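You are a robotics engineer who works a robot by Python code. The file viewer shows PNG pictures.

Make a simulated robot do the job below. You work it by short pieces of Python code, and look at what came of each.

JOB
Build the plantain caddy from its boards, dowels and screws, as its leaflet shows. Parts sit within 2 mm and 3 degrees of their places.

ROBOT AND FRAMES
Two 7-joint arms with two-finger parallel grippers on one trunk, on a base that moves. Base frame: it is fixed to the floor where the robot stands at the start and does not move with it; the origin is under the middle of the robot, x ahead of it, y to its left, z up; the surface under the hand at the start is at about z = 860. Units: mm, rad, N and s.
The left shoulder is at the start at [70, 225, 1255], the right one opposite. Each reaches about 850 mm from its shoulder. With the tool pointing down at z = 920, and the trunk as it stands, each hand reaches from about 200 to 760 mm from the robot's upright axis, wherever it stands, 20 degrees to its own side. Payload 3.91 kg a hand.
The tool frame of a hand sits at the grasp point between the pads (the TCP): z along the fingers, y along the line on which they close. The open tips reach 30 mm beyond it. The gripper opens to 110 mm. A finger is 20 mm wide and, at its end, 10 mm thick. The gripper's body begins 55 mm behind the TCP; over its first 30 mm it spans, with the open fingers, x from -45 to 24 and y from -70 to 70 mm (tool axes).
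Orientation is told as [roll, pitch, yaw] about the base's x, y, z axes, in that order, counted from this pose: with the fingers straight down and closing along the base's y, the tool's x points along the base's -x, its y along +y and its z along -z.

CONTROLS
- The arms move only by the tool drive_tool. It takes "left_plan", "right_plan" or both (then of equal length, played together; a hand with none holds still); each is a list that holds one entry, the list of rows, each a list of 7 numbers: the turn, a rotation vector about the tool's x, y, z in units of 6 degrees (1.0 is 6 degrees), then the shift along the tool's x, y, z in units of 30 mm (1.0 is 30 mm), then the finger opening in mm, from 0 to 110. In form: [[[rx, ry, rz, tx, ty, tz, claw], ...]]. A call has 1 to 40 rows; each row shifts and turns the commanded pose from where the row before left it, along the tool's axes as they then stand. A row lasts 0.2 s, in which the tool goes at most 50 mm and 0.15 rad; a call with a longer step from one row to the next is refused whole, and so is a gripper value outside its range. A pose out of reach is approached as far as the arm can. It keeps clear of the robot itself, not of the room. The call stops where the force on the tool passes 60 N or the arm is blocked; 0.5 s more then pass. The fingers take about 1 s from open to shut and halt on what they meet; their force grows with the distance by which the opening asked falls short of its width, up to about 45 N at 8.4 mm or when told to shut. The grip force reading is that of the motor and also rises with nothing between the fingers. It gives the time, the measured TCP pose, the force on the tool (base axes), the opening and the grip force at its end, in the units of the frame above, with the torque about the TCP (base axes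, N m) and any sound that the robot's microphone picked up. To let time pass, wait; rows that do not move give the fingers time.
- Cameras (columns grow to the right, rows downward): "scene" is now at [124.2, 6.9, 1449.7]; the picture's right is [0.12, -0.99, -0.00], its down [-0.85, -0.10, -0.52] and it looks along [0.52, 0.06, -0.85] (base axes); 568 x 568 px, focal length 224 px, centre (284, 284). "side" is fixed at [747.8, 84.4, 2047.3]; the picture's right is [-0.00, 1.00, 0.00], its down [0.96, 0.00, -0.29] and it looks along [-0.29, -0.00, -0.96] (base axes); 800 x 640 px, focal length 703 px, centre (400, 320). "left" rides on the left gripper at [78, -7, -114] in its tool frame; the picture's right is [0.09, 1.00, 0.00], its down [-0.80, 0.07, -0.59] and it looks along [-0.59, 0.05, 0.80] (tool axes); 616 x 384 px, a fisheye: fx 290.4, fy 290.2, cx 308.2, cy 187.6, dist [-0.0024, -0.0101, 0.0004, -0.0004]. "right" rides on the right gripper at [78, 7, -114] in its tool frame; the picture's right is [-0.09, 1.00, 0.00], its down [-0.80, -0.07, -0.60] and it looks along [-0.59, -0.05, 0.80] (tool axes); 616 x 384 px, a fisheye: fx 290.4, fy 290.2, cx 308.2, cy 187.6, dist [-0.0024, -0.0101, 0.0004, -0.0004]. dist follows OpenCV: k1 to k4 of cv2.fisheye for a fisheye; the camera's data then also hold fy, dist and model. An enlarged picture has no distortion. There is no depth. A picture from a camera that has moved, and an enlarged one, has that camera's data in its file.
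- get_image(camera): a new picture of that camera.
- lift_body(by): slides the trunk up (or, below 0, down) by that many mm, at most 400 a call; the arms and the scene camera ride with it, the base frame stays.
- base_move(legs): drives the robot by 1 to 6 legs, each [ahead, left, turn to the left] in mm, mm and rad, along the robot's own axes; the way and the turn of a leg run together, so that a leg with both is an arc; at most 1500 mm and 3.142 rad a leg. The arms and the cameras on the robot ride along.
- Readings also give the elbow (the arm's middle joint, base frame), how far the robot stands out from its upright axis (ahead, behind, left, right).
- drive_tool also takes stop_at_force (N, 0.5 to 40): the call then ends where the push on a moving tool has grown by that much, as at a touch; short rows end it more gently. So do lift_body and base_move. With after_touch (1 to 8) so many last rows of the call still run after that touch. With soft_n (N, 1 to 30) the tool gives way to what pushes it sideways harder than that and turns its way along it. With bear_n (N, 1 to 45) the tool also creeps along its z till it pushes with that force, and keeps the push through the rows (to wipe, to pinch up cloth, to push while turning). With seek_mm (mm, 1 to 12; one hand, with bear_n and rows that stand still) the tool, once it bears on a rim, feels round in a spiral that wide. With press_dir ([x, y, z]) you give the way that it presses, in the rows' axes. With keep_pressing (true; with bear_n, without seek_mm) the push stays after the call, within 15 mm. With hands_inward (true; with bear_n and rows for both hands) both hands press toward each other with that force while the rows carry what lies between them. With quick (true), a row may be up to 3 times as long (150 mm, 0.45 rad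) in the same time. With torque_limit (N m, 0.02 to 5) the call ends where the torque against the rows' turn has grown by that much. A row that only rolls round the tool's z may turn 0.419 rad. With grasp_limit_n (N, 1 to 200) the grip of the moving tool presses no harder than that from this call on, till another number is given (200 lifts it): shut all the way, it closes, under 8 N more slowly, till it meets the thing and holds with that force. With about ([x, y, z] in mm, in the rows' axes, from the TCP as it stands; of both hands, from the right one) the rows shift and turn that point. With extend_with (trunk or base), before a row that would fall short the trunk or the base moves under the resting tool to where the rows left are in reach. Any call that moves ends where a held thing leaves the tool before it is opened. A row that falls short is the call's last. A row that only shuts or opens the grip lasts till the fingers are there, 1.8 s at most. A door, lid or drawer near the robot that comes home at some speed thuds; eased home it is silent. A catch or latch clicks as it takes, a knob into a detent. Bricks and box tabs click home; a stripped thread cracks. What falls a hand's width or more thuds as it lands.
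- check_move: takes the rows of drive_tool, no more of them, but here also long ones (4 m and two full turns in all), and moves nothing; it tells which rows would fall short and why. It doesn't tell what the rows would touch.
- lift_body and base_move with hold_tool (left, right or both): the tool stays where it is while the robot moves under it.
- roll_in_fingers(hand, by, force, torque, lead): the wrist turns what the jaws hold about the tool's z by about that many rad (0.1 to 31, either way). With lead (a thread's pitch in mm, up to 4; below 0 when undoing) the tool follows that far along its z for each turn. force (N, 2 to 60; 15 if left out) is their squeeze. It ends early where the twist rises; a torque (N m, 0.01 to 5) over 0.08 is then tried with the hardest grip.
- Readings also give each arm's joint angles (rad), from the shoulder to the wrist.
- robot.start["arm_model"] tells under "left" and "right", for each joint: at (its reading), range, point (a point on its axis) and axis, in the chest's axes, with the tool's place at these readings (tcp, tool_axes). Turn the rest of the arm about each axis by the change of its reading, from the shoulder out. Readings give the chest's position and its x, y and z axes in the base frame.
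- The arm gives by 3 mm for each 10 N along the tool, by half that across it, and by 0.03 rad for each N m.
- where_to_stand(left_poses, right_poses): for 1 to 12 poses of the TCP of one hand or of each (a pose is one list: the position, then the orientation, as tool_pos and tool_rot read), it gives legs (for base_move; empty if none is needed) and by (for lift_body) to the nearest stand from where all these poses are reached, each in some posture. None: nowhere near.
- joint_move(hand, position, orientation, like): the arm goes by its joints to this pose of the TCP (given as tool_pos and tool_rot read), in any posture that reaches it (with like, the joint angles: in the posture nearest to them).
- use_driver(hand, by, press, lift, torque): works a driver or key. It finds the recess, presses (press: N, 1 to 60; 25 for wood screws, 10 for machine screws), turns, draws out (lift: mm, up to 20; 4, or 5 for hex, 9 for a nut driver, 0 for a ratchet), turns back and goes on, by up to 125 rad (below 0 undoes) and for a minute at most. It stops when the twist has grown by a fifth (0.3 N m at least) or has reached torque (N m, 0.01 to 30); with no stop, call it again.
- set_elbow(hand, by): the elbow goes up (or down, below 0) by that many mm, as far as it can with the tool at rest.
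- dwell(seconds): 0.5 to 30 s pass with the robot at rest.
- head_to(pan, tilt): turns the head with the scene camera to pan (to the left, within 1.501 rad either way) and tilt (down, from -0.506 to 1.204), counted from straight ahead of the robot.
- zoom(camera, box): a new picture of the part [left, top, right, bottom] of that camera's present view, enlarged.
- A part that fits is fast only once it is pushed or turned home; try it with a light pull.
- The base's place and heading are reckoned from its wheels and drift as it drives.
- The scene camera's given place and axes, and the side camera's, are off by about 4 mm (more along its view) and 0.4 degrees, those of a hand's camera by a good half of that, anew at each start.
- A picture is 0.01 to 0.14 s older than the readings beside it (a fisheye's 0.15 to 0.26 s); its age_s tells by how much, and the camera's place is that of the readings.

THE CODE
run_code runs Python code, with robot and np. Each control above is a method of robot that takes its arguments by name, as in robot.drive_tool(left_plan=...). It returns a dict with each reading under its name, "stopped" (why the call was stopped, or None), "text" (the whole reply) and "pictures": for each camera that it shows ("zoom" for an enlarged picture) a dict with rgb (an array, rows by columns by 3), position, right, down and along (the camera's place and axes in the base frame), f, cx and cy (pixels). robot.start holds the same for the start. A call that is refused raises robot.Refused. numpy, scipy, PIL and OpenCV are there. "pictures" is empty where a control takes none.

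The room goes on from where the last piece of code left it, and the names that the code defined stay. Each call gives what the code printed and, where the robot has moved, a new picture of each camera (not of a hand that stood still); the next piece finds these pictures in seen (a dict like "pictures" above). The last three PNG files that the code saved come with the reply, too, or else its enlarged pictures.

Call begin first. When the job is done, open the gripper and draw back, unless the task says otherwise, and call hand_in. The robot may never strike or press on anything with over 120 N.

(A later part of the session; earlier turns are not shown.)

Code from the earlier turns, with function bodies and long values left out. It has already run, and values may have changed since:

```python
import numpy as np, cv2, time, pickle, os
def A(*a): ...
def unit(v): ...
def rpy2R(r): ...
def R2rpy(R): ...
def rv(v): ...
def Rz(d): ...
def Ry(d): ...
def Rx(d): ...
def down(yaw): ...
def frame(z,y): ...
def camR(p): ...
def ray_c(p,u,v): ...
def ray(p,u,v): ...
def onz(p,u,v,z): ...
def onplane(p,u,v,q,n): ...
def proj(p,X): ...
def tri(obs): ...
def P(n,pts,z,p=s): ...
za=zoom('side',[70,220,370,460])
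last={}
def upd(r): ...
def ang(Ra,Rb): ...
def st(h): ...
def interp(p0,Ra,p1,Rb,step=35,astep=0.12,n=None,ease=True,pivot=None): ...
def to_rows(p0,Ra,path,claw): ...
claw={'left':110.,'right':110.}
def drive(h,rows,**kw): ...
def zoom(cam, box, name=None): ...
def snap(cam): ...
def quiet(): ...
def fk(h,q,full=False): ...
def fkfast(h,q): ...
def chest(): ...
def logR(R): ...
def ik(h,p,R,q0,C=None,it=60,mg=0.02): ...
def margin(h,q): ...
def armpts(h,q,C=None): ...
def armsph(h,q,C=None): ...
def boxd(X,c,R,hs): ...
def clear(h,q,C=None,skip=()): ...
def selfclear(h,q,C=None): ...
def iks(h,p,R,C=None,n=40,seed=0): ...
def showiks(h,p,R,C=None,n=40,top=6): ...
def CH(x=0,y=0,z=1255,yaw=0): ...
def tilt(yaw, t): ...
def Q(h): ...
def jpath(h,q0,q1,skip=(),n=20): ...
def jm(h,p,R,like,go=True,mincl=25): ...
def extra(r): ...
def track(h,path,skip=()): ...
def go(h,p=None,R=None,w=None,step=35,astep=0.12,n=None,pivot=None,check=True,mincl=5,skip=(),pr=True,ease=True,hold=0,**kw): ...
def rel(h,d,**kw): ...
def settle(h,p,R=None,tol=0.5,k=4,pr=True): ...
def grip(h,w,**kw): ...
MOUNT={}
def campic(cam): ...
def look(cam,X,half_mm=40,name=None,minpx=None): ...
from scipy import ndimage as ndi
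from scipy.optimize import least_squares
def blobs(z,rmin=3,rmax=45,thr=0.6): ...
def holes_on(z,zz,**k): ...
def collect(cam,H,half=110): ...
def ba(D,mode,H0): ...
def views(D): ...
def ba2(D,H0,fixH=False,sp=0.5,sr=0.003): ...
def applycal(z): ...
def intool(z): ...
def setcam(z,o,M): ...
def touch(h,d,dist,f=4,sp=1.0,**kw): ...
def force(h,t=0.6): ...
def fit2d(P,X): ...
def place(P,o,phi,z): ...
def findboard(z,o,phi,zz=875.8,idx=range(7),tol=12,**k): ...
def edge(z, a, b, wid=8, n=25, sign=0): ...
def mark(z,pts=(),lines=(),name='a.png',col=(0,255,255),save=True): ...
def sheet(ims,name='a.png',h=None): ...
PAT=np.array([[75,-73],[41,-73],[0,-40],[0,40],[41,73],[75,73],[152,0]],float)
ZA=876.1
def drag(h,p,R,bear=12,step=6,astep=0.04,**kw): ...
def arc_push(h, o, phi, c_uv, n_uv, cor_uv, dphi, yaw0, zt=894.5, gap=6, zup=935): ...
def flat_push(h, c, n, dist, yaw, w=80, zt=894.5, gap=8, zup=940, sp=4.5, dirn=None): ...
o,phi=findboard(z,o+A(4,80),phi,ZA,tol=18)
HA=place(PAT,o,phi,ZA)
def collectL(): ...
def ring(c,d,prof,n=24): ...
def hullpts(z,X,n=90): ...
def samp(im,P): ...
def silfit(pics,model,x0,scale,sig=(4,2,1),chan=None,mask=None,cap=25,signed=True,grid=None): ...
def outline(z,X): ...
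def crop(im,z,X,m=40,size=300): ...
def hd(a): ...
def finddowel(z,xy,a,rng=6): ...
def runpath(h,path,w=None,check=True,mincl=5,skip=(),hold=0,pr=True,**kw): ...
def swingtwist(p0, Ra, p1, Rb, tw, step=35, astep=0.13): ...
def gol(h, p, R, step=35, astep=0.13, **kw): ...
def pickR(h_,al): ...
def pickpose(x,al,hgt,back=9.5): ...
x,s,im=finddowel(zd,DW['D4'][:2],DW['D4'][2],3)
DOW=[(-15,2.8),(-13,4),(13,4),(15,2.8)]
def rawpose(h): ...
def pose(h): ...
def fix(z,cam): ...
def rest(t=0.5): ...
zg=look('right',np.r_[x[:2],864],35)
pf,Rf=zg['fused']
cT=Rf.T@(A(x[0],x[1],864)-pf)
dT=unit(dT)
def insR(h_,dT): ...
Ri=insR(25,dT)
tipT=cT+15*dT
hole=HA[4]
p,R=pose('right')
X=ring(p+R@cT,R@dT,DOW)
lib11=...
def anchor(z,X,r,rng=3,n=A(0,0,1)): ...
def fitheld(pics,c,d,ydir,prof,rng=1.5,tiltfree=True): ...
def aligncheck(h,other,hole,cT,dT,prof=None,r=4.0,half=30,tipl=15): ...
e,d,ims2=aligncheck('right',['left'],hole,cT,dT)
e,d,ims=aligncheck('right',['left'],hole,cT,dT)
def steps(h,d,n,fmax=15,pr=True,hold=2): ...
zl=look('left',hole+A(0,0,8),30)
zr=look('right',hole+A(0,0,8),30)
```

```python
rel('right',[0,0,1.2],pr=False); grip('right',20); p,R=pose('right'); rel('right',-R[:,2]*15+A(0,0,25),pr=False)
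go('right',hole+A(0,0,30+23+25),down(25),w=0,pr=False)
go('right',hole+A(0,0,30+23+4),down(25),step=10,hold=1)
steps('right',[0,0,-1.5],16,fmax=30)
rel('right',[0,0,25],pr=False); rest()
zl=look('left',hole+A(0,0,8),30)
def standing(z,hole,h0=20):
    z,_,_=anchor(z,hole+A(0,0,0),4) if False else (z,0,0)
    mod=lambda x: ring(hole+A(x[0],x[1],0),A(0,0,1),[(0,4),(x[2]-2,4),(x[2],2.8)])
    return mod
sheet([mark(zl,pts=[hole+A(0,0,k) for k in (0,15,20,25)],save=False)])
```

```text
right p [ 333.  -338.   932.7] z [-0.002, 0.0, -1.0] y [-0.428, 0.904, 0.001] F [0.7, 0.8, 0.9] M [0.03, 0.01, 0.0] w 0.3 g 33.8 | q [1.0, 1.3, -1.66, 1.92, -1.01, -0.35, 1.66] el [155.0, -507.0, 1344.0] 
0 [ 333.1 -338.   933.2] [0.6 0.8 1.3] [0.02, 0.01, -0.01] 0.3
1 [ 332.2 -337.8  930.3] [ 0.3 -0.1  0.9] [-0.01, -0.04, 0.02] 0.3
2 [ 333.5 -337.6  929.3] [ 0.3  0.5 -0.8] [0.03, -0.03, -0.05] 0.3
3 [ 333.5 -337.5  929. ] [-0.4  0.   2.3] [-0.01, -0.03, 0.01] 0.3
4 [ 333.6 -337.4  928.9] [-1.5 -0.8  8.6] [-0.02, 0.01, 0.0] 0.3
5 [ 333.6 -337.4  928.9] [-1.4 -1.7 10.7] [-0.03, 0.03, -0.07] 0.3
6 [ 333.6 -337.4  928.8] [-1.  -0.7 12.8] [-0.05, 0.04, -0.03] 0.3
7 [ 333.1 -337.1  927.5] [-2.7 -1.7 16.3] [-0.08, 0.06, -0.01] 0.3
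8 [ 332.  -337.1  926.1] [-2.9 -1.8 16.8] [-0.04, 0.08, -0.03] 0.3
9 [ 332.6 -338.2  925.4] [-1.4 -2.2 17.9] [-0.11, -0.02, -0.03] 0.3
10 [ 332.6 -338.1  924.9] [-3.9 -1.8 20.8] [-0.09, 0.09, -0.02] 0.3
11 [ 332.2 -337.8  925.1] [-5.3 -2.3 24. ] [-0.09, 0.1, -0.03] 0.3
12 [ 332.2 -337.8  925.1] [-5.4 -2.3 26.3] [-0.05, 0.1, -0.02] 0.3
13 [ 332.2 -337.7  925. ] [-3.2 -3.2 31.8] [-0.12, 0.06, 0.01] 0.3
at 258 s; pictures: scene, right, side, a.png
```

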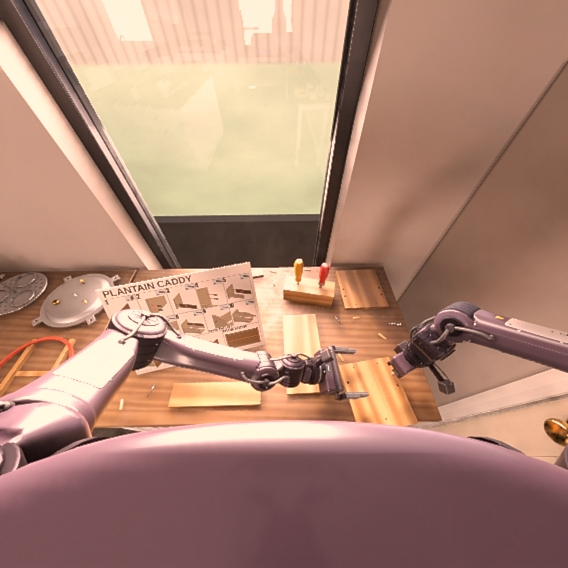

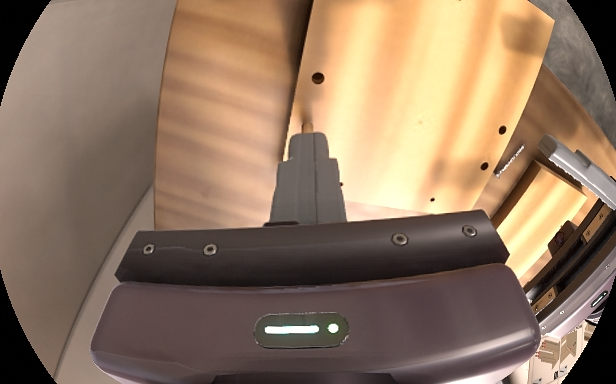

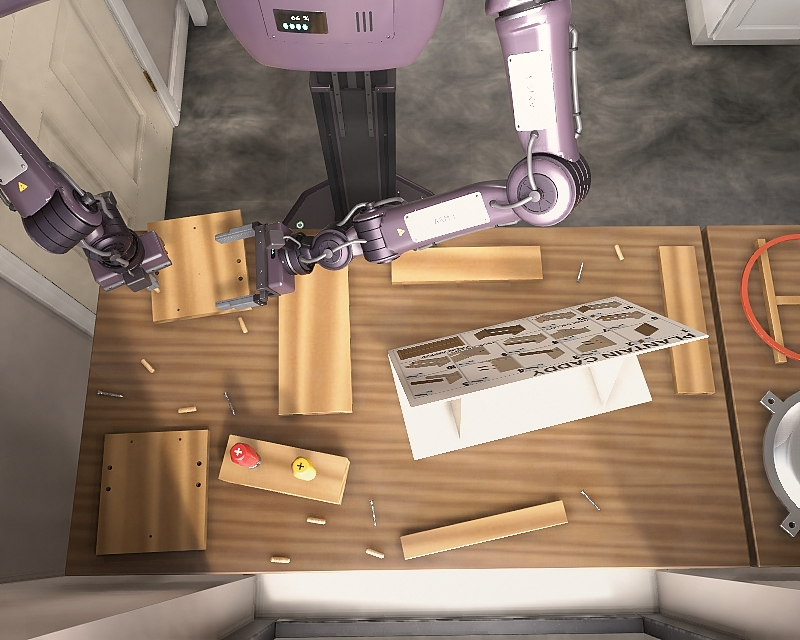

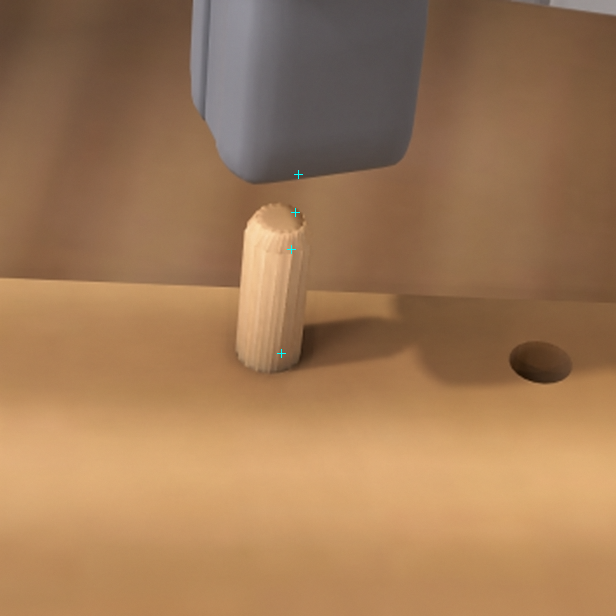

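```python
lib12 = r'''
def pick_dowel(h,xy,a,al=42,zsafe=985,rng=6,lift=45):
    x=A(xy[0],xy[1],a); p,R=pickpose(x,al,25,back=9)
    p0,_=pose(h)
    if p0[2]<zsafe-15: rel(h,[0,0,zsafe-p0[2]],pr=False)
    gol(h,A(p[0],p[1],zsafe),R,w=30,pr=False); go(h,p,R,hold=2,pr=False,step=25); rest(0.6)
    zd=look(h,np.r_[x[:2],864],35); x,s,im=finddowel(zd,x[:2],x[2],rng); print('dowel',x,'%.2f'%s)
    if s<0.7: sheet([zd,im]); raise RuntimeError('poor fit')
    p,R=pickpose(x,al,4,back=9); go(h,p,R,w=22,step=10,pr=False)
    r=touch(h,[0,0,-1],8,f=2.5,sp=0.6); rel(h,[0,0,0.4],pr=False)
    grip(h,0); rest(); zg=look(h,np.r_[x[:2],864],35)
    x2,s,im2=finddowel(zg,x[:2],x[2],1.5)
    pf,Rf=zg['fused']; dT=Rf.T@hd(x[2]); cT=Rf.T@(A(x2[0],x2[1],864)-pf); print('in hand',cT,dT,'%.2f'%s); cT[1]=0; dT[1]=0; dT=unit(dT)
    rel(h,[0,0,lift],step=12); rest(); p,R=pose(h); zh=look(h,p+R@cT,35); X=ring(p+R@cT,R@dT,DOW)
    assert 4.5<last[h+'_gripper_width']<8
    return cT,dT,[im,crop(mark(zh,lines=outline(zh,X),save=False),zh,X)]
def insR(h_,dT):
    al=np.degrees(np.arctan2(dT[2],dT[0])); return tilt(h_,90-al)
def hover(h,hole,cT,dT,head,other,zs=70,R=None,tol=0.35,**k):
    Ri=insR(head,dT) if R is None else R; tipT=cT+k.get('tipl',15)*dT
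    gol(h,hole+A(0,0,zs)-Ri@tipT,Ri,pr=False); go(h,hole+A(0,0,6)-Ri@tipT,Ri,step=15,hold=1,pr=False)
    e,d,ims=aligncheck(h,other,hole,cT,dT,**k)
    for i in range(3):
        rel(h,-e+A(0,0,4),hold=1,pr=False); e,d,ims=aligncheck(h,other,hole,cT,dT,**k)
        if np.hypot(*e[:2])<tol: break
    return e,d,ims
def press_dowel(h,hole,yaw,top=23,fmax=30):
    rel(h,[0,0,1.2],pr=False); grip(h,20); p,R=pose(h); rel(h,-R[:,2]*15+A(0,0,25),pr=False)
    go(h,hole+A(0,0,30+top+25),down(yaw),w=0,pr=False); go(h,hole+A(0,0,30+top+3),down(yaw),step=10,hold=1,pr=False)
    log=[]
    for i in range(18):
        steps(h,[0,0,-1.8],1,pr=False); F=last[h+'_force']; log.append((round(last[h+'_tool_pos'][2]-30-hole[2],1),F[2]))
        if np.linalg.norm(F)>fmax: break
    print('press',log); rel(h,[0,0,30],pr=False,step=15)
'''
open('lib12.py','w').write(lib12); exec(lib12)
def sidept(z,u,v,zz): return onz(z,u,v,zz)
for k,(a,b) in {'D3':((193,374),(222,404)),'D4':((272,383),(307,408)),'D5':((289,508),(337,503)),'D1':((453,261),(468,300))}.items():
    a=onz(za,*a,864); b=onz(za,*b,864); print(k,(a+b)/2,np.degrees(np.arctan2(*(b-a)[1::-1])))
a=onz(za,193,374,864); b=onz(za,222,404,864); off=A(471.5,-293.9,864)-(onz(za,272,383,864)+onz(za,307,408,864))/2; print(off)
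cT,dT,ims=pick_dowel('right',(a+b)/2+off,np.degrees(np.arctan2(*(b-a)[1::-1])))
hole=HA[5]
e,d,ims2=hover('right',hole,cT,dT,25,['left'])
sheet(ims+ims2,h=330)
```

```text
D3 [ 470.92 -352.2   864.  ] 46.56571444377838
D4 [ 475.02 -298.69  864.  ] 55.804204890515834
D5 [ 546.56 -276.84  864.  ] 96.26886978408363
D1 [ 396.97 -193.46  864.  ] 23.693170915665053
[-3.52  4.79  0.  ]
dowel [ 466.92 -347.32   46.01] 0.94
  >> stopped in row 12 (right hand): the force on the tool changed by as much as was asked; the commanded pose now lies on the row's line, as far along as the tool got
in hand [-0.94  0.87 33.4 ] [ 0.74 -0.    0.67] 0.42
right p [ 452.6 -361.5  935.1] z [0.469, 0.485, -0.738] y [0.717, -0.697, -0.002] F [0.0, 0.1, -0.1] M [0.02, -0.03, 0.0] w 6.1 g 45.0 | q [0.82, 1.38, -1.62, 1.61, -0.18, 0.28, -2.16] el [126.0, -515.0, 1342.0] 
tip-hole [-1.69 -1.19  6.27] lean deg [0.35 0.03] score 0.69
tip-hole [ 0.44 -0.01  4.65] lean deg [0.24 0.04] score 0.69
tip-hole [0.25 0.04 3.76] lean deg [ 0.15 -0.03] score 0.71
at 286 s; pictures: scene, right, side, a.png
```

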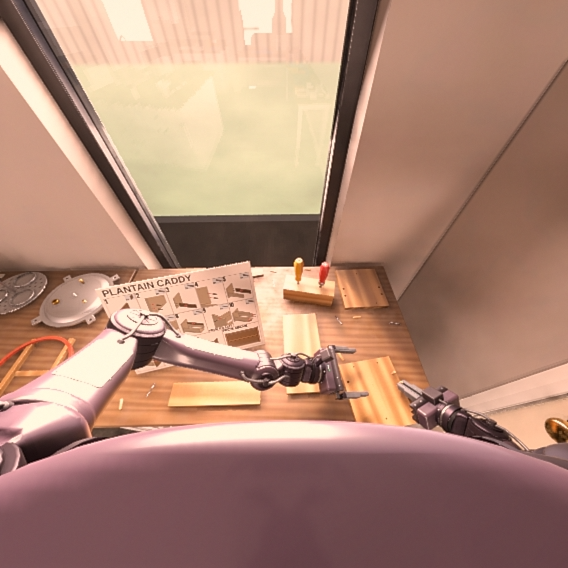

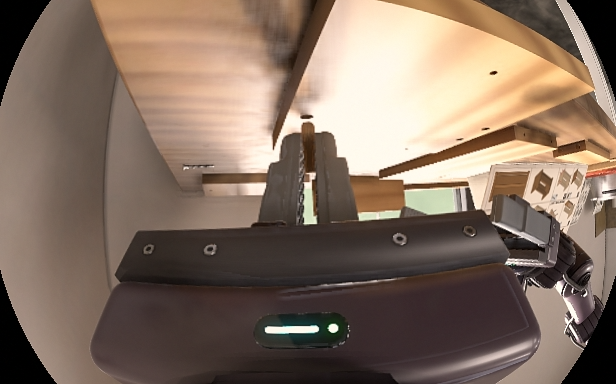

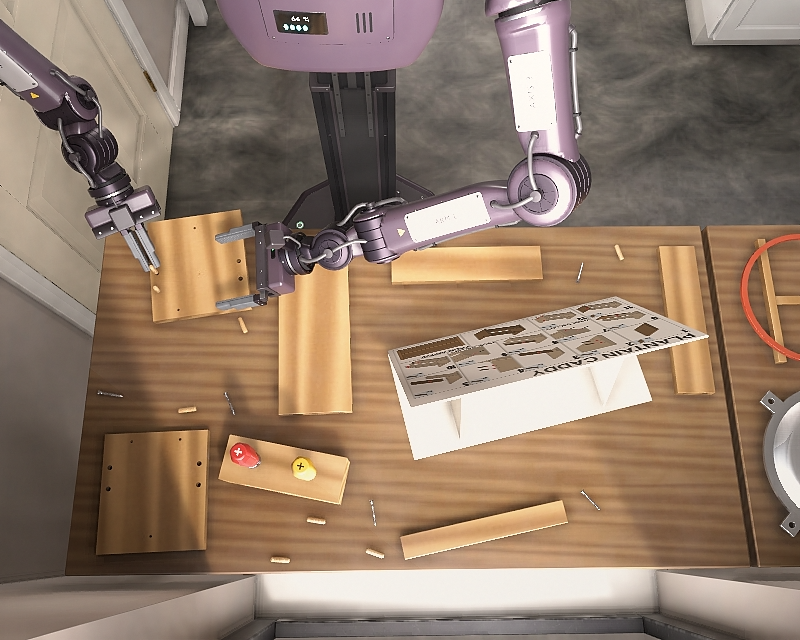

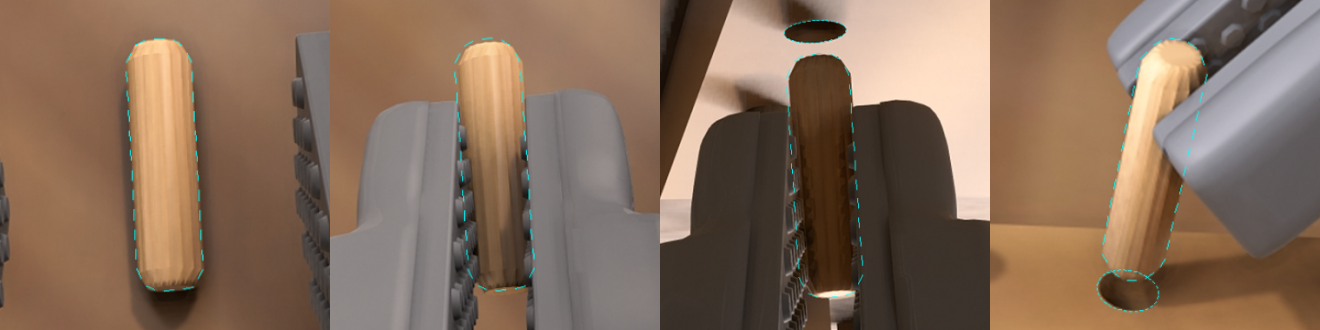

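```python
steps('right',[0,0,-1.6],7,fmax=11)
press_dowel('right',hole,25)
rest(); zl=look('left',(HA[4]+HA[5])/2+A(0,0,8),40)
go('right',A(330,-290,1000),down(10),w=110,hold=1,pr=False); rest()
z=fix(zoom('right',[148,0,468,220]),'right'); o,phi=findboard(z,o,phi,ZA,idx=[0,1,2,3,6]); HA=place(PAT,o,phi,ZA)
zs=zoom('side',[380,225,560,305])
sheet([zl,zs],h=400)
```

```text
0 [ 279.5 -356.4  915. ] [0.4 1.  0.3] [0.01, 0.02, 0.03] 6.1
1 [ 278.3 -356.1  913.7] [0.5 0.5 0.1] [0.03, -0.02, 0.02] 6.1
2 [ 277.9 -354.2  910.3] [ 0.2  0.3 -1.1] [0.0, 0.05, 0.01] 6.1
3 [ 277.8 -354.1  909.4] [-0.4  0.1  1.5] [0.03, -0.03, 0.0] 6.1
4 [ 277.8 -354.5  907.3] [-1.9 -0.9  4.3] [0.04, -0.05, -0.03] 6.1
5 [ 277.9 -355.1  906.1] [-0.7 -0.5  1.6] [0.04, 0.01, 0.01] 6.1
6 [ 277.9 -355.   906.1] [-1.4 -1.3  5.8] [0.01, -0.02, -0.05] 6.1
press [(np.float64(24.7), 0.8), (np.float64(24.3), 4.5), (np.float64(25.2), 6.7), (np.float64(22.5), 10.6), (np.float64(22.0), 12.7), (np.float64(20.9), 16.7), (np.float64(19.5), 17.7), (np.float64(18.9), 20.3), (np.float64(18.7), 23.7), (np.float64(18.4), 26.0), (np.float64(18.4), 32.7)]
board [ 361.51 -261.71] -171.53 err 0.25 [0, 1, 2, 3, 6]
at 309 s; pictures: scene, right, side, a.png
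```

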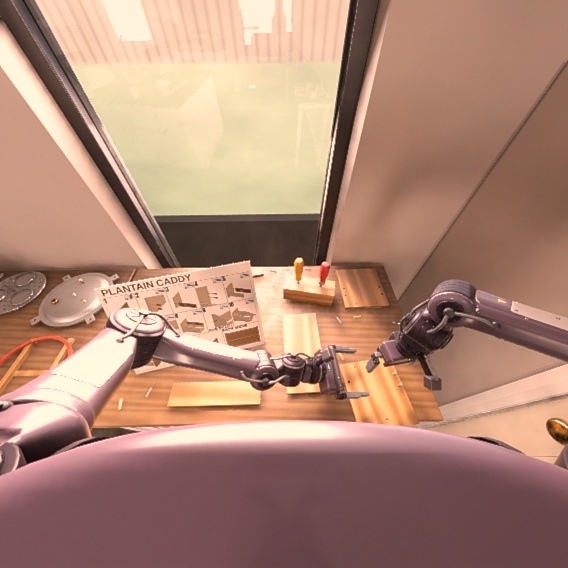

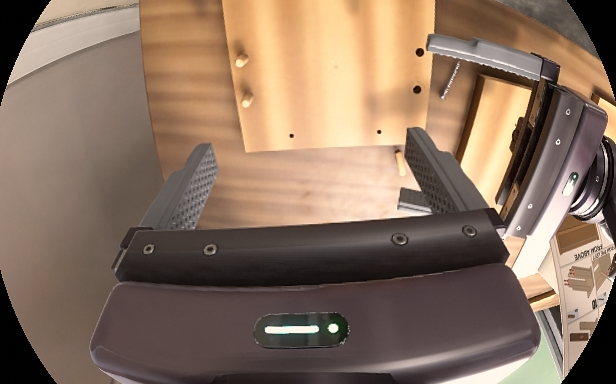

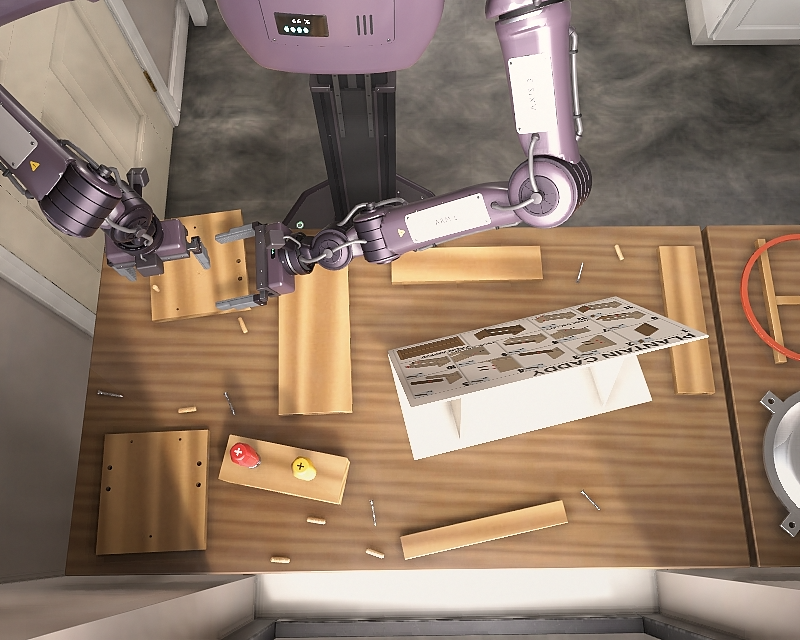

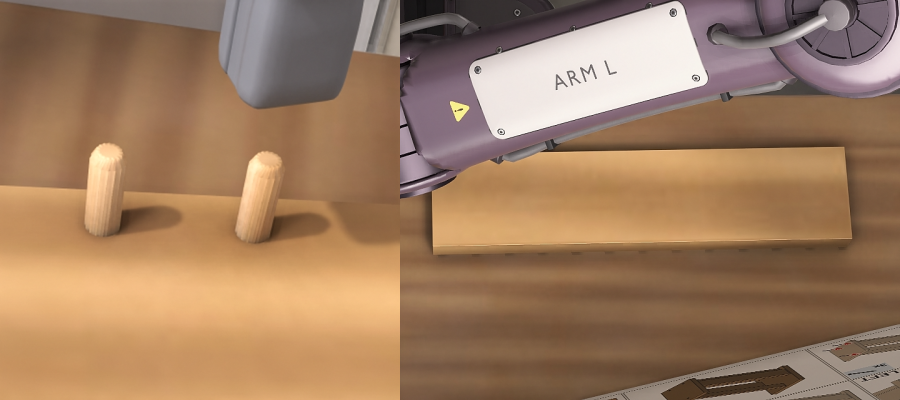

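```python
lib13 = r'''
def boxfeat(c,R,hs,cam,ds=4.0,inset=1.0):
    c=np.array(c,float); hs=np.array(hs,float); e=R.T@(cam-c); X=[];T=[]
    for a in range(3):
        b,d=(a+1)%3,(a+2)%3
        for sb in (-1,1):
            for sd in (-1,1):
                vb=sb*e[b]-hs[b]; vd=sd*e[d]-hs[d]
                if vb<=0 and vd<=0: continue
                n=max(3,int(2*hs[a]/ds)); P=np.zeros((n,3)); P[:,a]=np.linspace(-hs[a]+inset,hs[a]-inset,n); P[:,b]=sb*hs[b]; P[:,d]=sd*hs[d]
                X.append(P@R.T+c); T.append(np.tile(R[:,a],(n,1)))
    return np.vstack(X),np.vstack(T)
def circfeat(c,n,r,cam,k=16):
    n=unit(n)
    if (cam-c)@n<=0: return np.zeros((0,3)),np.zeros((0,3))
    a=unit(np.cross(n,[.3,.5,.81])); b=np.cross(n,a); t=np.linspace(0,2*np.pi,k,endpoint=False)[:,None]
    return c+r*(np.cos(t)*a+np.sin(t)*b),-np.sin(t)*a+np.cos(t)*b
def pinfeat(c,d,L,r,cam):
    d=unit(d); s=unit(np.cross(d,cam-c)); t=np.linspace(1,L-2.5,7)[:,None]; X=[c+d*t+s*r,c+d*t-s*r]; T=[np.tile(d,(14,1))]
    f=np.cross(s,d); f*=-np.sign(f@(cam-c)); el=abs(unit(cam-c)@d); up=np.sign((cam-c)@d)>0
    th=np.linspace(-.7,.7,5)[:,None]; 
    if up and el>0.75: rr,LL=r,L-2
    else: rr,LL=2.8,L
    if not up: f=-f
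    X.append(c+d*LL+rr*(np.cos(th)*f+np.sin(th)*s)); T.append(-np.sin(th)*f+np.cos(th)*s)
    return np.vstack(X),np.vstack(T)
def hidden(X,cam,boxes,sh=0.3):
    h=np.zeros(len(X),bool)
    for c,R,hs in boxes:
        o=R.T@(cam-c); D=(X-cam)@R; D[np.abs(D)<1e-9]=1e-9; hs=np.array(hs)-sh
        t1=(-hs-o)/D; t2=(hs-o)/D; tn=np.minimum(t1,t2).max(1); tf=np.maximum(t1,t2).min(1)
        h|=(tn<tf)&(tn<1)&(tf>0)
    return h
def handboxes(h,m=1.5):
    p,R=pose(h); w=last[h+'_gripper_width']/2
    B=[(p+R@A(0,s*(w+7.5),-12),R,A(10+m,7.5+m,43+m)) for s in (-1,1)]
    B+=[(p+R@A(0,0,-92),R,A(27,72,39)),(p+R@A(-35,0,-85),R,A(14,22,25)),(p+R@A(0,0,-190),R,A(48,48,65))]
    return B
class Obj:
    def __init__(s,boxes=(),circs=(),pins=()): s.boxes=list(boxes); s.circs=list(circs); s.pins=list(pins)
    def wboxes(s,p,R): return [(p+R@c,R,hs) for c,hs in s.boxes]
    def feats(s,p,R,cam,occ=(),ds=4.0):
        F=[boxfeat(p+R@c,R,hs,cam,ds) for c,hs in s.boxes]+[circfeat(p+R@c,R@n,r,cam) for c,n,r in s.circs]+[pinfeat(p+R@c,R@d,L,4.0,cam) for c,d,L in s.pins]
        X=np.vstack([f[0] for f in F]); T=np.vstack([f[1] for f in F])
        k=~hidden(X,cam,s.wboxes(p,R)+list(occ)); return X[k],T[k]
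def prep(z):
    if '_g' not in z:
        im=np.log(z['rgb'].astype(np.float32)+25)*100; z['_g']=cv2.GaussianBlur(im,(0,0),0.9)
    return z['_g']
def measure(z,X,T,W,gmin=1.2):
    im=prep(z); H,Wd=im.shape[:2]; dep=(X-z['position'])@z['along']; P=proj(z,X); t=proj(z,X+T*0.5)-P; L=np.linalg.norm(t,axis=1); t/=np.maximum(L,1e-9)[:,None]; N=np.c_[-t[:,1],t[:,0]]
    k=(P[:,0]>5)&(P[:,0]<Wd-5)&(P[:,1]>5)&(P[:,1]<H-5)&(dep>20)
    idx=np.nonzero(k)[0]; P=P[k];N=N[k];t=t[k]
    if len(P)==0: return idx,P,N,np.zeros(0)
    Wp=max(2.5,W*z['f']/np.median(dep[k])); s=np.arange(-Wp-2,Wp+2.01,0.5); pr=0
    for j in (-2,0,2):
        q=P[:,None,:]+s[None,:,None]*N[:,None,:]+j*t[:,None,:]-0.5
        pr=pr+cv2.remap(im,q[...,0].astype(np.float32),q[...,1].astype(np.float32),cv2.INTER_LINEAR,borderMode=cv2.BORDER_REPLICATE)/3
    g=np.linalg.norm(ndi.gaussian_filter1d(pr,1.2,axis=1,order=1)*2,axis=2)/1.73
    g2=g-0.8*ndi.gaussian_filter1d(g,8,axis=1)
    sc=np.sqrt(np.maximum(g2,0))*np.exp(-0.5*(s/Wp/0.9)**2); sc[:,:2]=0; sc[:,-2:]=0; j=sc.argmax(1).clip(1,len(s)-2); r=np.arange(len(P))
    a,b,c=g[r,j-1],g[r,j],g[r,j+1]; den=a-2*b+c; off=np.where(den<-1e-6,0.5*(a-c)/np.minimum(den,-1e-6),0).clip(-1,1)
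    ok=g2[r,j]>gmin*0.4
    return idx[ok],(P+N*(s[j]+off*0.5)[:,None])[ok],N[ok],dep[k][ok]/z['f']
def fitobj(pics,obj,p,R,sp=(3,3,3),sr=(1,1,1),Ws=(4,2,1,.6),occ=(),pivot=None,ds=4.0,pr=True,axes=None):
    p=np.array(p,float); pv=p.copy() if pivot is None else np.array(pivot,float); x=np.zeros(6); Ax=np.eye(3) if axes is None else axes
    sg=np.r_[np.array(sp,float),np.radians(sr)]; sg=np.maximum(sg,1e-7)
    def PR(x):
        dR=rv(Ax@(x[3:]*sg[3:])); return pv+dR@(p-pv)+Ax@(x[:3]*sg[:3]),dR@R
    for W in Ws:
        for rep in range(2):
            p1,R1=PR(x); M=[]; nt=0
            for z in pics:
                X,T=obj.feats(p1,R1,z['position'],list(occ)+z.get('occ',[]),ds); i,Pm,N,k=measure(z,X,T,W); M.append((z,(X[i]-p1)@R1,Pm,N,k))
            def f(y,raw=False):
                p2,R2=PR(y); r=np.concatenate([((proj(z,Xo@R2.T+p2)-Pm)*N).sum(1)*k for z,Xo,Pm,N,k in M if len(k)])
                if raw: return r
                c=W/4; return np.r_[np.sign(r)*c*np.sqrt(np.log1p((r/c)**2))/(0.5*c+0.15),y]
            s=least_squares(f,x); x=s.x
    r=f(x,True); p1,R1=PR(x); cov=np.linalg.inv(s.jac.T@s.jac); sd=np.sqrt(np.diag(cov))*sg
    if pr: print('fit n',[len(m[4]) for m in M],'in %.2f'%np.mean(np.abs(r)<0.25),'d',x[:3]*sg[:3],'rot',np.degrees(x[3:]*sg[3:]),'sd',sd[:3],np.degrees(sd[3:]))
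    return p1,R1
def anchorobj(z,obj,p,R,sp=3,sr=0.15,pivot=None,pr=True,**k):
    p1,R1=fitobj([z],obj,p,R,sp=(sp,sp,sp*k.pop('dk',0.5)),sr=(sr,)*3,pivot=pivot,pr=pr,axes=camR(z),**k)
    dR=R@R1.T; c=setcam(z,p+dR@(z['position']-p1),dR@camR(z)); return c
def show(z,items,occ=(),size=None,ds=4.0):
    im=z['rgb'].copy(); cols=[(0,255,255),(255,0,255),(0,255,0),(255,255,0)]
    allb=[b for o_,p,R in items for b in o_.wboxes(p,R)]+list(occ)+z.get('occ',[])
    for (o_,p,R),col in zip(items,cols):
        X,T=o_.feats(p,R,z['position'],allb,ds); X=X[(X-z['position'])@z['along']>20]
        for u,v in proj(z,X):
            if 1<u<im.shape[1]-1 and 1<v<im.shape[0]-1: cv2.circle(im,(int((u-.5)*8),int((v-.5)*8)),9,col,-1,cv2.LINE_AA,3)
    return im
def lk(cam,X,half):
    z=look(cam,X,half)
    if z is not None: z['occ']=handboxes('left')+handboxes('right') if cam not in MOUNT else handboxes(cam)[:3]+handboxes('left' if cam=='right' else 'right')
    return z
def wide(cam,box=(128,0,488,215)):
    z=fix(zoom(cam,box),cam); z['occ']=handboxes(cam)[:3]+handboxes('left' if cam=='right' else 'right'); return z
'''
open('lib13.py','w').write(lib13); exec(lib13)
go('right',A(400,-400,1010),down(10),pr=False)
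go('left',A(290,20,1020),tilt(-85,60)@Rz(180),pr=False)
_=showiks('left',A(282,208,1000),down(90),top=3); _=showiks('left',A(282,208,1000),down(-90),top=3)
gol('left',A(285,215,1030),down(90),hold=1); rest()
z=wide('left',(100,0,516,215)); sheet([z])
```

```text
q [-0.54, -0.2, 0.12, 2.34, -0.51, -1.8, 1.86] mg 0.17 el [-64.0, 167.0, 1135.0] (140, 'leaf16') 22
  q [-0.56, -0.08, 0.03, 2.35, -0.26, -1.79, 1.76] mg 0.17 el [-72.0, 200.0, 1133.0] (140, 'leaf16') 35
  q [-0.42, 0.45, -0.41, 2.32, 0.85, -1.84, 1.31] mg 0.17 el [-24.0, 347.0, 1139.0] (140, 'leaf16') 16
  q [1.67, 0.94, -2.28, 2.31, -1.04, -0.36, 1.24] mg 0.21 el [258.0, 459.0, 1403.0] (140, 'leaf15') 60
  q [-0.54, -0.19, 0.1, 2.34, -0.47, -1.8, -1.29] mg 0.17 el [-66.0, 171.0, 1134.0] (140, 'leaf15') 25
  q [1.19, 1.07, -1.73, 2.28, -1.3, -0.46, 1.16] mg 0.17 el [218.0, 479.0, 1335.0] (140, 'leaf15') 60
left p [ 284.   216.4 1028.5] z [0.003, -0.008, -1.0] y [-1.0, -0.001, -0.003] F [0.8, 0.3, 0.0] M [0.03, -0.01, -0.02] w 109.7 g 0.0 | q [1.6, 1.08, -2.09, 2.37, -1.19, -0.34, -1.92] el [227.0, 480.0, 1393.0]
at 317 s; pictures: scene, right, left, side, a.png
```

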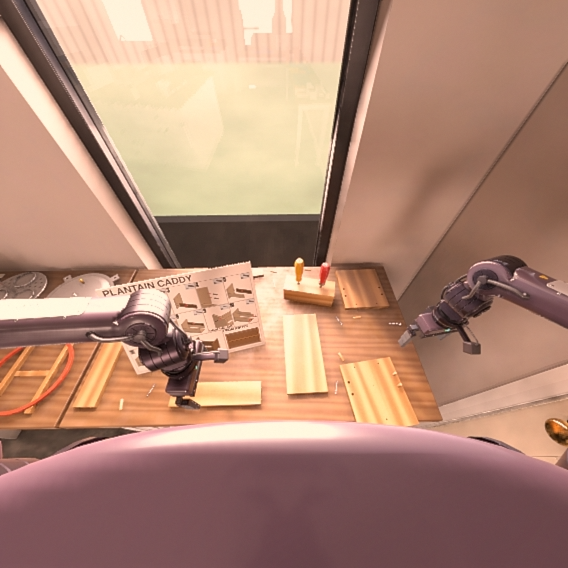

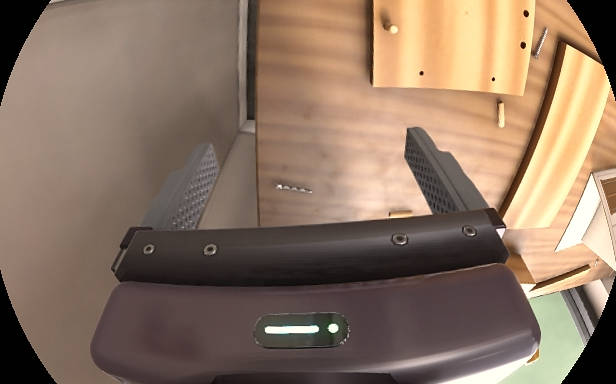

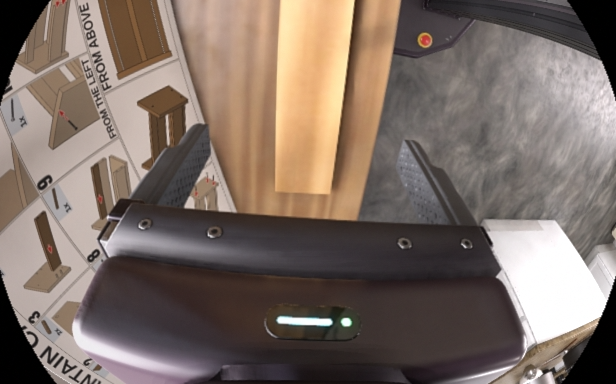

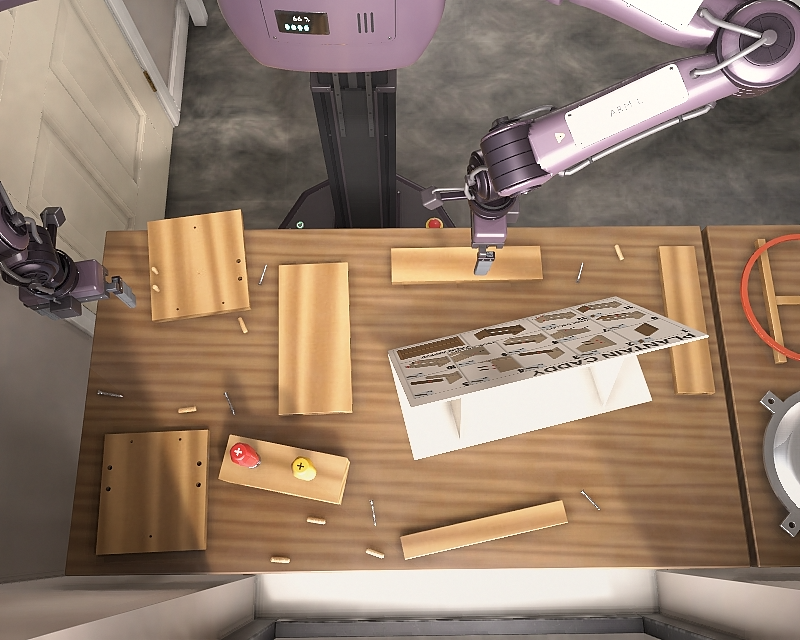

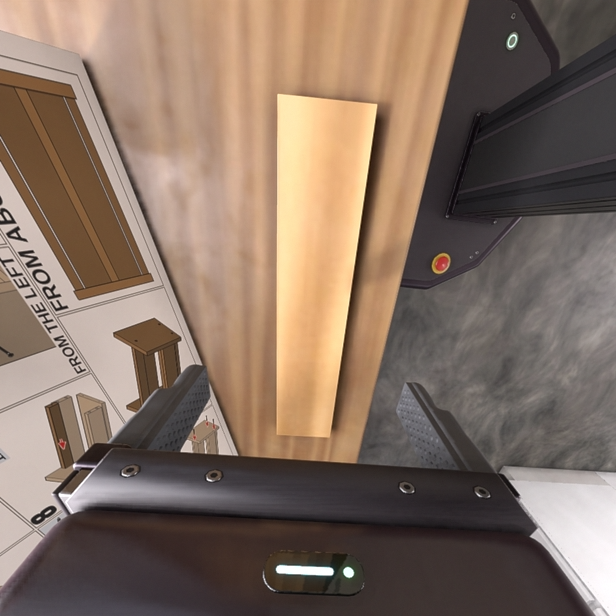

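```python
def quad(z,C,zz):
    Ls=[]
    for i in range(4):
        a=A(*C[i]); b=A(*C[(i+1)%4]); L,f=edge(z,a+(b-a)*.08,b+(a-b)*.08,wid=4); Ls.append([onz(z,*q,zz)[:2] for q in L])
    X=[]
    for i in range(4):
        (a,b),(c,d)=Ls[i-1],Ls[i]; t=np.linalg.solve(np.c_[b-a,c-d],c-a); X.append(a+(b-a)*t[0])
    X=np.array(X); print(X,np.linalg.norm(X-np.roll(X,-1,0),axis=1)); return X
X=quad(z,[(277.5,94),(377,104),(330,437),(276,435)],876.1)
r1c=X.mean(0); dd=X[2]+X[3]-X[0]-X[1]; r1a=np.degrees(np.arctan2(dd[1],dd[0])); print(r1c,r1a)
go('left',A(285,90,950),tilt(90,10),hold=1); rest()
e0=np.r_[(X[0]+X[1])/2,868]; z=lk('left',e0,45); sheet([z])
```

```text
[[315.54  73.84]
 [251.23  72.43]
 [245.   342.09]
 [309.35 343.86]] [ 64.33 269.73  64.38 270.09]
[280.28 208.06] 91.31854650940753
left p [284.7  88.  949.9] z [-0.001, 0.171, -0.985] y [-1.0, 0.003, 0.001] F [0.2, 1.2, -0.3] M [-0.02, 0.0, -0.02] w 109.7 g 0.1 | q [1.4, 0.28, -2.12, 1.97, -1.26, -0.36, -1.43] el [359.0, 290.0, 1339.0]
at 319 s; pictures: scene, left, side, a.png
```

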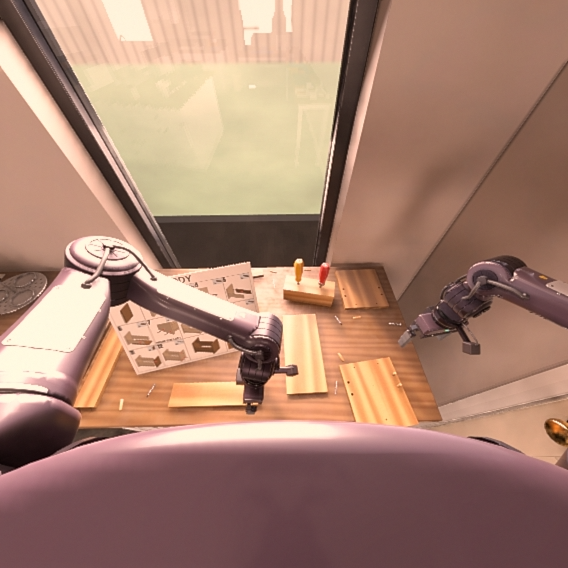

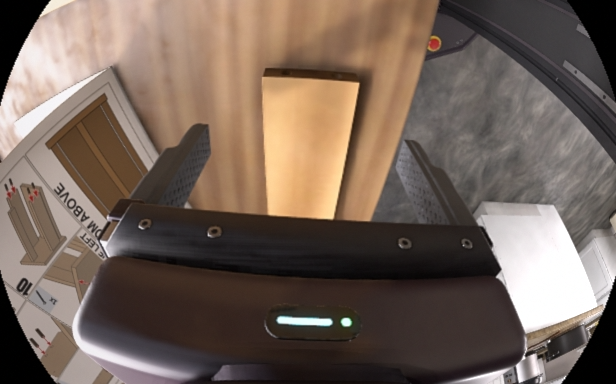

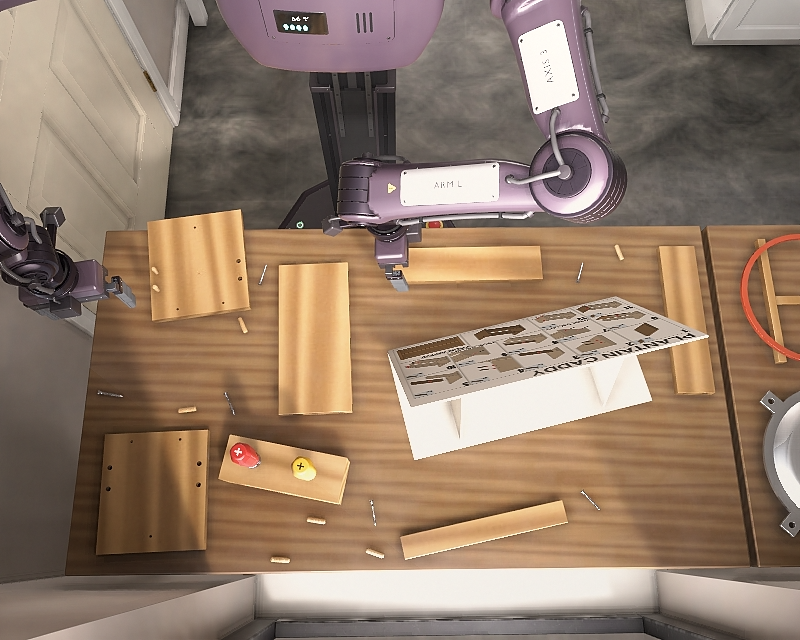

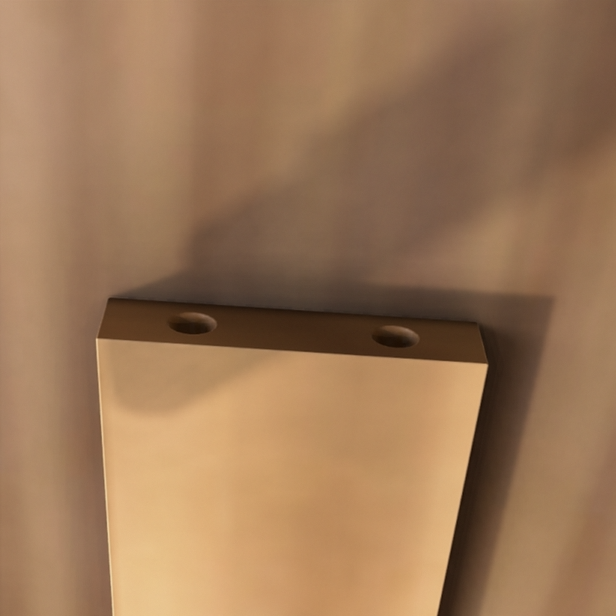

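```python
RAIL=Obj(boxes=[(A(0,0,0),A(135,32,8))],circs=[(A(s*135,t*17,0),A(s,0,0),4.1) for s in (-1,1) for t in (-1,1)])
pr_,Rr_=fitobj([z],RAIL,np.r_[r1c,868.05],Rz(r1a),sp=(2,2,1),sr=(.2,.2,.3))
im1=show(z,[(RAIL,pr_,Rr_)])
go('left',A(r1c[0],r1c[1],925),down(r1a),w=90,hold=1); rest()
z=wide('left',(100,0,516,215))
pr_,Rr_=fitobj([z],RAIL,np.r_[r1c,868.05],Rz(r1a),sp=(2,2,.3),sr=(.05,.05,.4)); a=np.degrees(np.arctan2(Rr_[1,0],Rr_[0,0])); print(pr_,a)
im2=show(z,[(RAIL,pr_,Rr_)])
go('left',A(pr_[0],pr_[1],895),down(a),step=10,pr=False)
touch('left',[0,0,-1],9,f=2.5,sp=0.6); rel('left',[0,0,0.5],pr=False)
grip('left',70); grip('left',40); rest(); st('left')
z=wide('left',(100,0,516,215)); pr_,Rr_=fitobj([z],RAIL,pr_,Rr_,sp=(2,2,.3),sr=(.05,.05,.4)); p,R=pose('left')
inh=(R.T@(pr_-p),R.T@Rr_); print(inh)
rel('left',[0,0,40],step=10); print(force('left'))
sheet([im1,im2],h=500)
```

```text
fit n [99] in 0.94 d [-0.43 -0.76  0.16] rot [ 0.07 -0.03 -0.06] sd [0.19 0.1  0.37] [0.15 0.18 0.09]
left p [281.  209.  926.4] z [-0.0, 0.006, -1.0] y [-1.0, -0.019, 0.0] F [0.2, -0.7, -0.3] M [0.01, 0.02, -0.02] w 89.8 g 0.0 | q [1.36, 0.93, -2.19, 2.12, -0.92, -0.5, -2.06] el [257.0, 457.0, 1347.0] 
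fit n [110] in 1.00 d [-0.45 -0.23  0.78] rot [ 0.   -0.   -0.05] sd [0.03 0.06 0.12] [0.05 0.05 0.02]
[279.83 207.82 868.83] 91.2678045161885
  >> stopped in row 10 (left hand): the force on the tool changed by as much as was asked; the commanded pose now lies on the row's line, as far along as the tool got
left p [279.8 207.9 891.5] z [-0.003, -0.001, -1.0] y [-1.0, -0.027, 0.003] F [0.1, -0.2, 0.7] M [0.18, 0.04, 0.06] w 63.7 g 44.8 | q [1.27, 0.88, -2.21, 2.02, -0.82, -0.52, -2.12] el [259.0, 445.0, 1326.0] 
fit n [62] in 1.00 d [-0.27 -0.01  0.23] rot [-0.    0.   -0.02] sd [0.07 2.   0.12] [0.05 0.05 0.04]
(array([ 0.55,  0.02, 22.08]), array([[-1.  , -0.01,  0.  ],
       [-0.01,  1.  ,  0.  ],
       [-0.  ,  0.  , -1.  ]]))
left p [280.5 209.1 930.2] z [-0.003, -0.001, -1.0] y [-1.0, -0.027, 0.003] F [0.1, 0.5, -1.9] M [-0.01, -0.01, -0.02] w 63.7 g 45.0 | q [1.35, 0.94, -2.17, 2.13, -0.93, -0.5, -2.05] el [250.0, 459.0, 1345.0] 
(array([ 0.2,  0. , -2.5]), array([-0.02, -0.02, -0.01]))
at 330 s; pictures: scene, left, side, a.png
```

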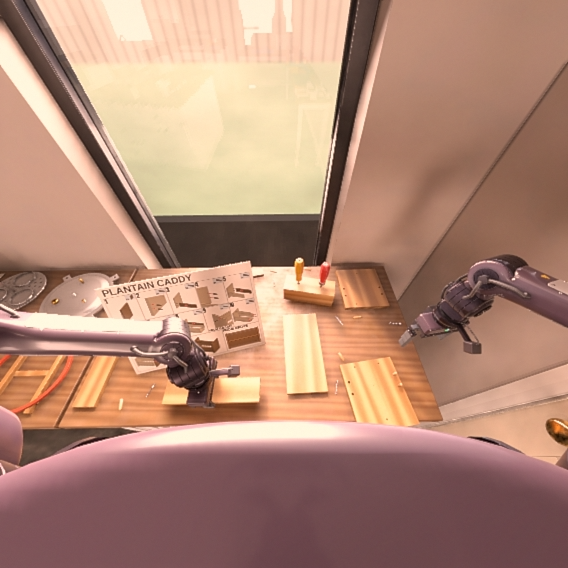

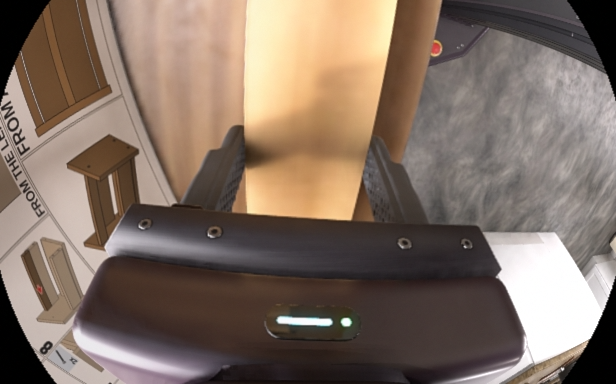

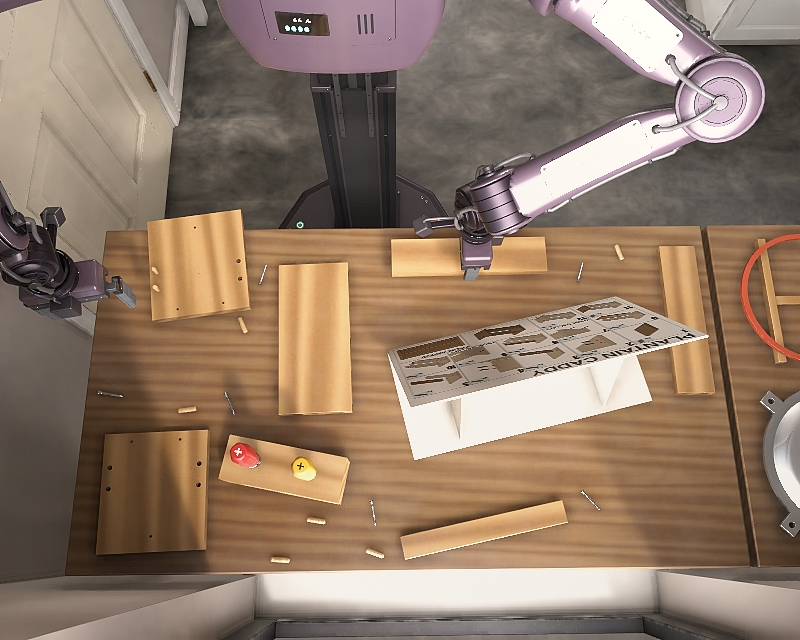

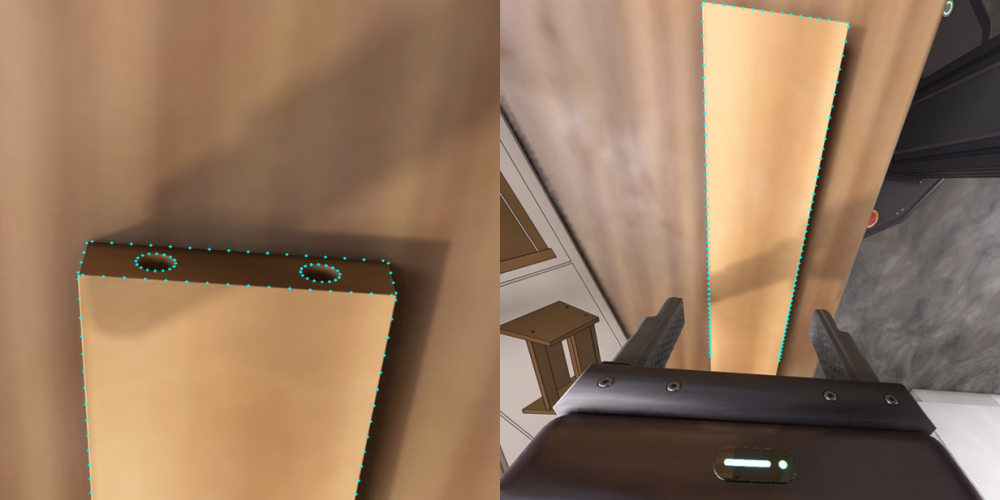

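```python
def Aframe(o,phi): return np.r_[o,ZA],Rz(phi)
def endboard(pins=(),holes=range(7),both=False):
    C=[(A(*PAT[i],0),A(0,0,1),4.0 if i in(0,1,4,5) else 2.3) for i in holes if i not in pins]+[(A(*PAT[i],-16),A(0,0,-1),2.3) for i in (2,3,6) if both]
    return Obj(boxes=[(A(81,0,-8),A(95,85,8))],circs=C,pins=[(A(*PAT[i],0),A(0,0,1),19) for i in pins])
def railtarget(pA,RA,side,hgt):
    Rr=RA@np.array([[0,0,-1.],[1,0,0],[0,-1,0]]).T
    return pA+RA@A(58,73*side,135+hgt),Rr
pA,RA=Aframe(o,phi); pt,Rt_=railtarget(pA,RA,1,19+25)
Rtool=Rt_@inh[1].T; print(Rtool, tilt(phi+90,90)@Rz(180)); ptool=pt-Rtool@inh[0]; print(ptool)
go('left',A(290,100,1040),down(91),step=25,pr=False)
go('left',A(300,-120,1060),Rtool,step=20,astep=0.08)
go('left',ptool,Rtool,step=20)
J=pA+RA@A(58,73,15)
def watch(h,J,head,dist=85,up=45,t=50,**k):
    gol(h,J-hd(head)*dist+A(0,0,up),tilt(head,t),w=110,hold=1,**k)
go('right',A(330,-470,1000),tilt(50,20),pr=False)
watch('right',J,60); rest()
z1=lk('right',J+A(0,0,15),70); EB=endboard((4,5))
p,R=pose('left'); sheet([show(z1,[(EB,pA,RA),(RAIL,p+R@inh[0],R@inh[1])])])
```

```text
[[ 0.01 -0.99  0.14]
 [ 0.   -0.14 -0.99]
 [ 1.    0.01  0.  ]] [[ 0.   -0.99  0.15]
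 [-0.   -0.15 -0.99]
 [ 1.    0.   -0.  ]]
[ 311.74 -320.6  1054.52]
left p [ 301.  -120.1 1060.3] z [0.137, -0.991, 0.0] y [-0.991, -0.137, 0.005] F [0.2, -0.3, -1.8] M [0.02, 0.0, 0.0] w 63.7 g 44.9 | q [0.77, 0.64, -1.9, 1.88, 0.39, 0.26, -2.44] el [240.0, 388.0, 1212.0] 
left p [ 313.7 -321.6 1056.3] z [0.144, -0.99, -0.001] y [-0.99, -0.144, 0.004] F [-1.0, -0.7, -1.5] M [0.01, 0.02, -0.02] w 63.7 g 44.8 | q [0.7, 0.02, -1.79, 1.37, 0.33, 0.12, -2.38] el [258.0, 210.0, 1163.0] 
right p [ 272.7 -415.3  935.8] z [0.378, 0.665, -0.645] y [-0.87, 0.493, -0.002] F [0.9, -0.5, -1.0] M [-0.03, -0.02, -0.02] w 109.8 g 0.0 | q [0.72, 1.63, -1.95, 1.65, 0.16, 0.71, 0.69] el [67.0, -526.0, 1394.0]
at 345 s; pictures: scene, right, left, side, a.png
```

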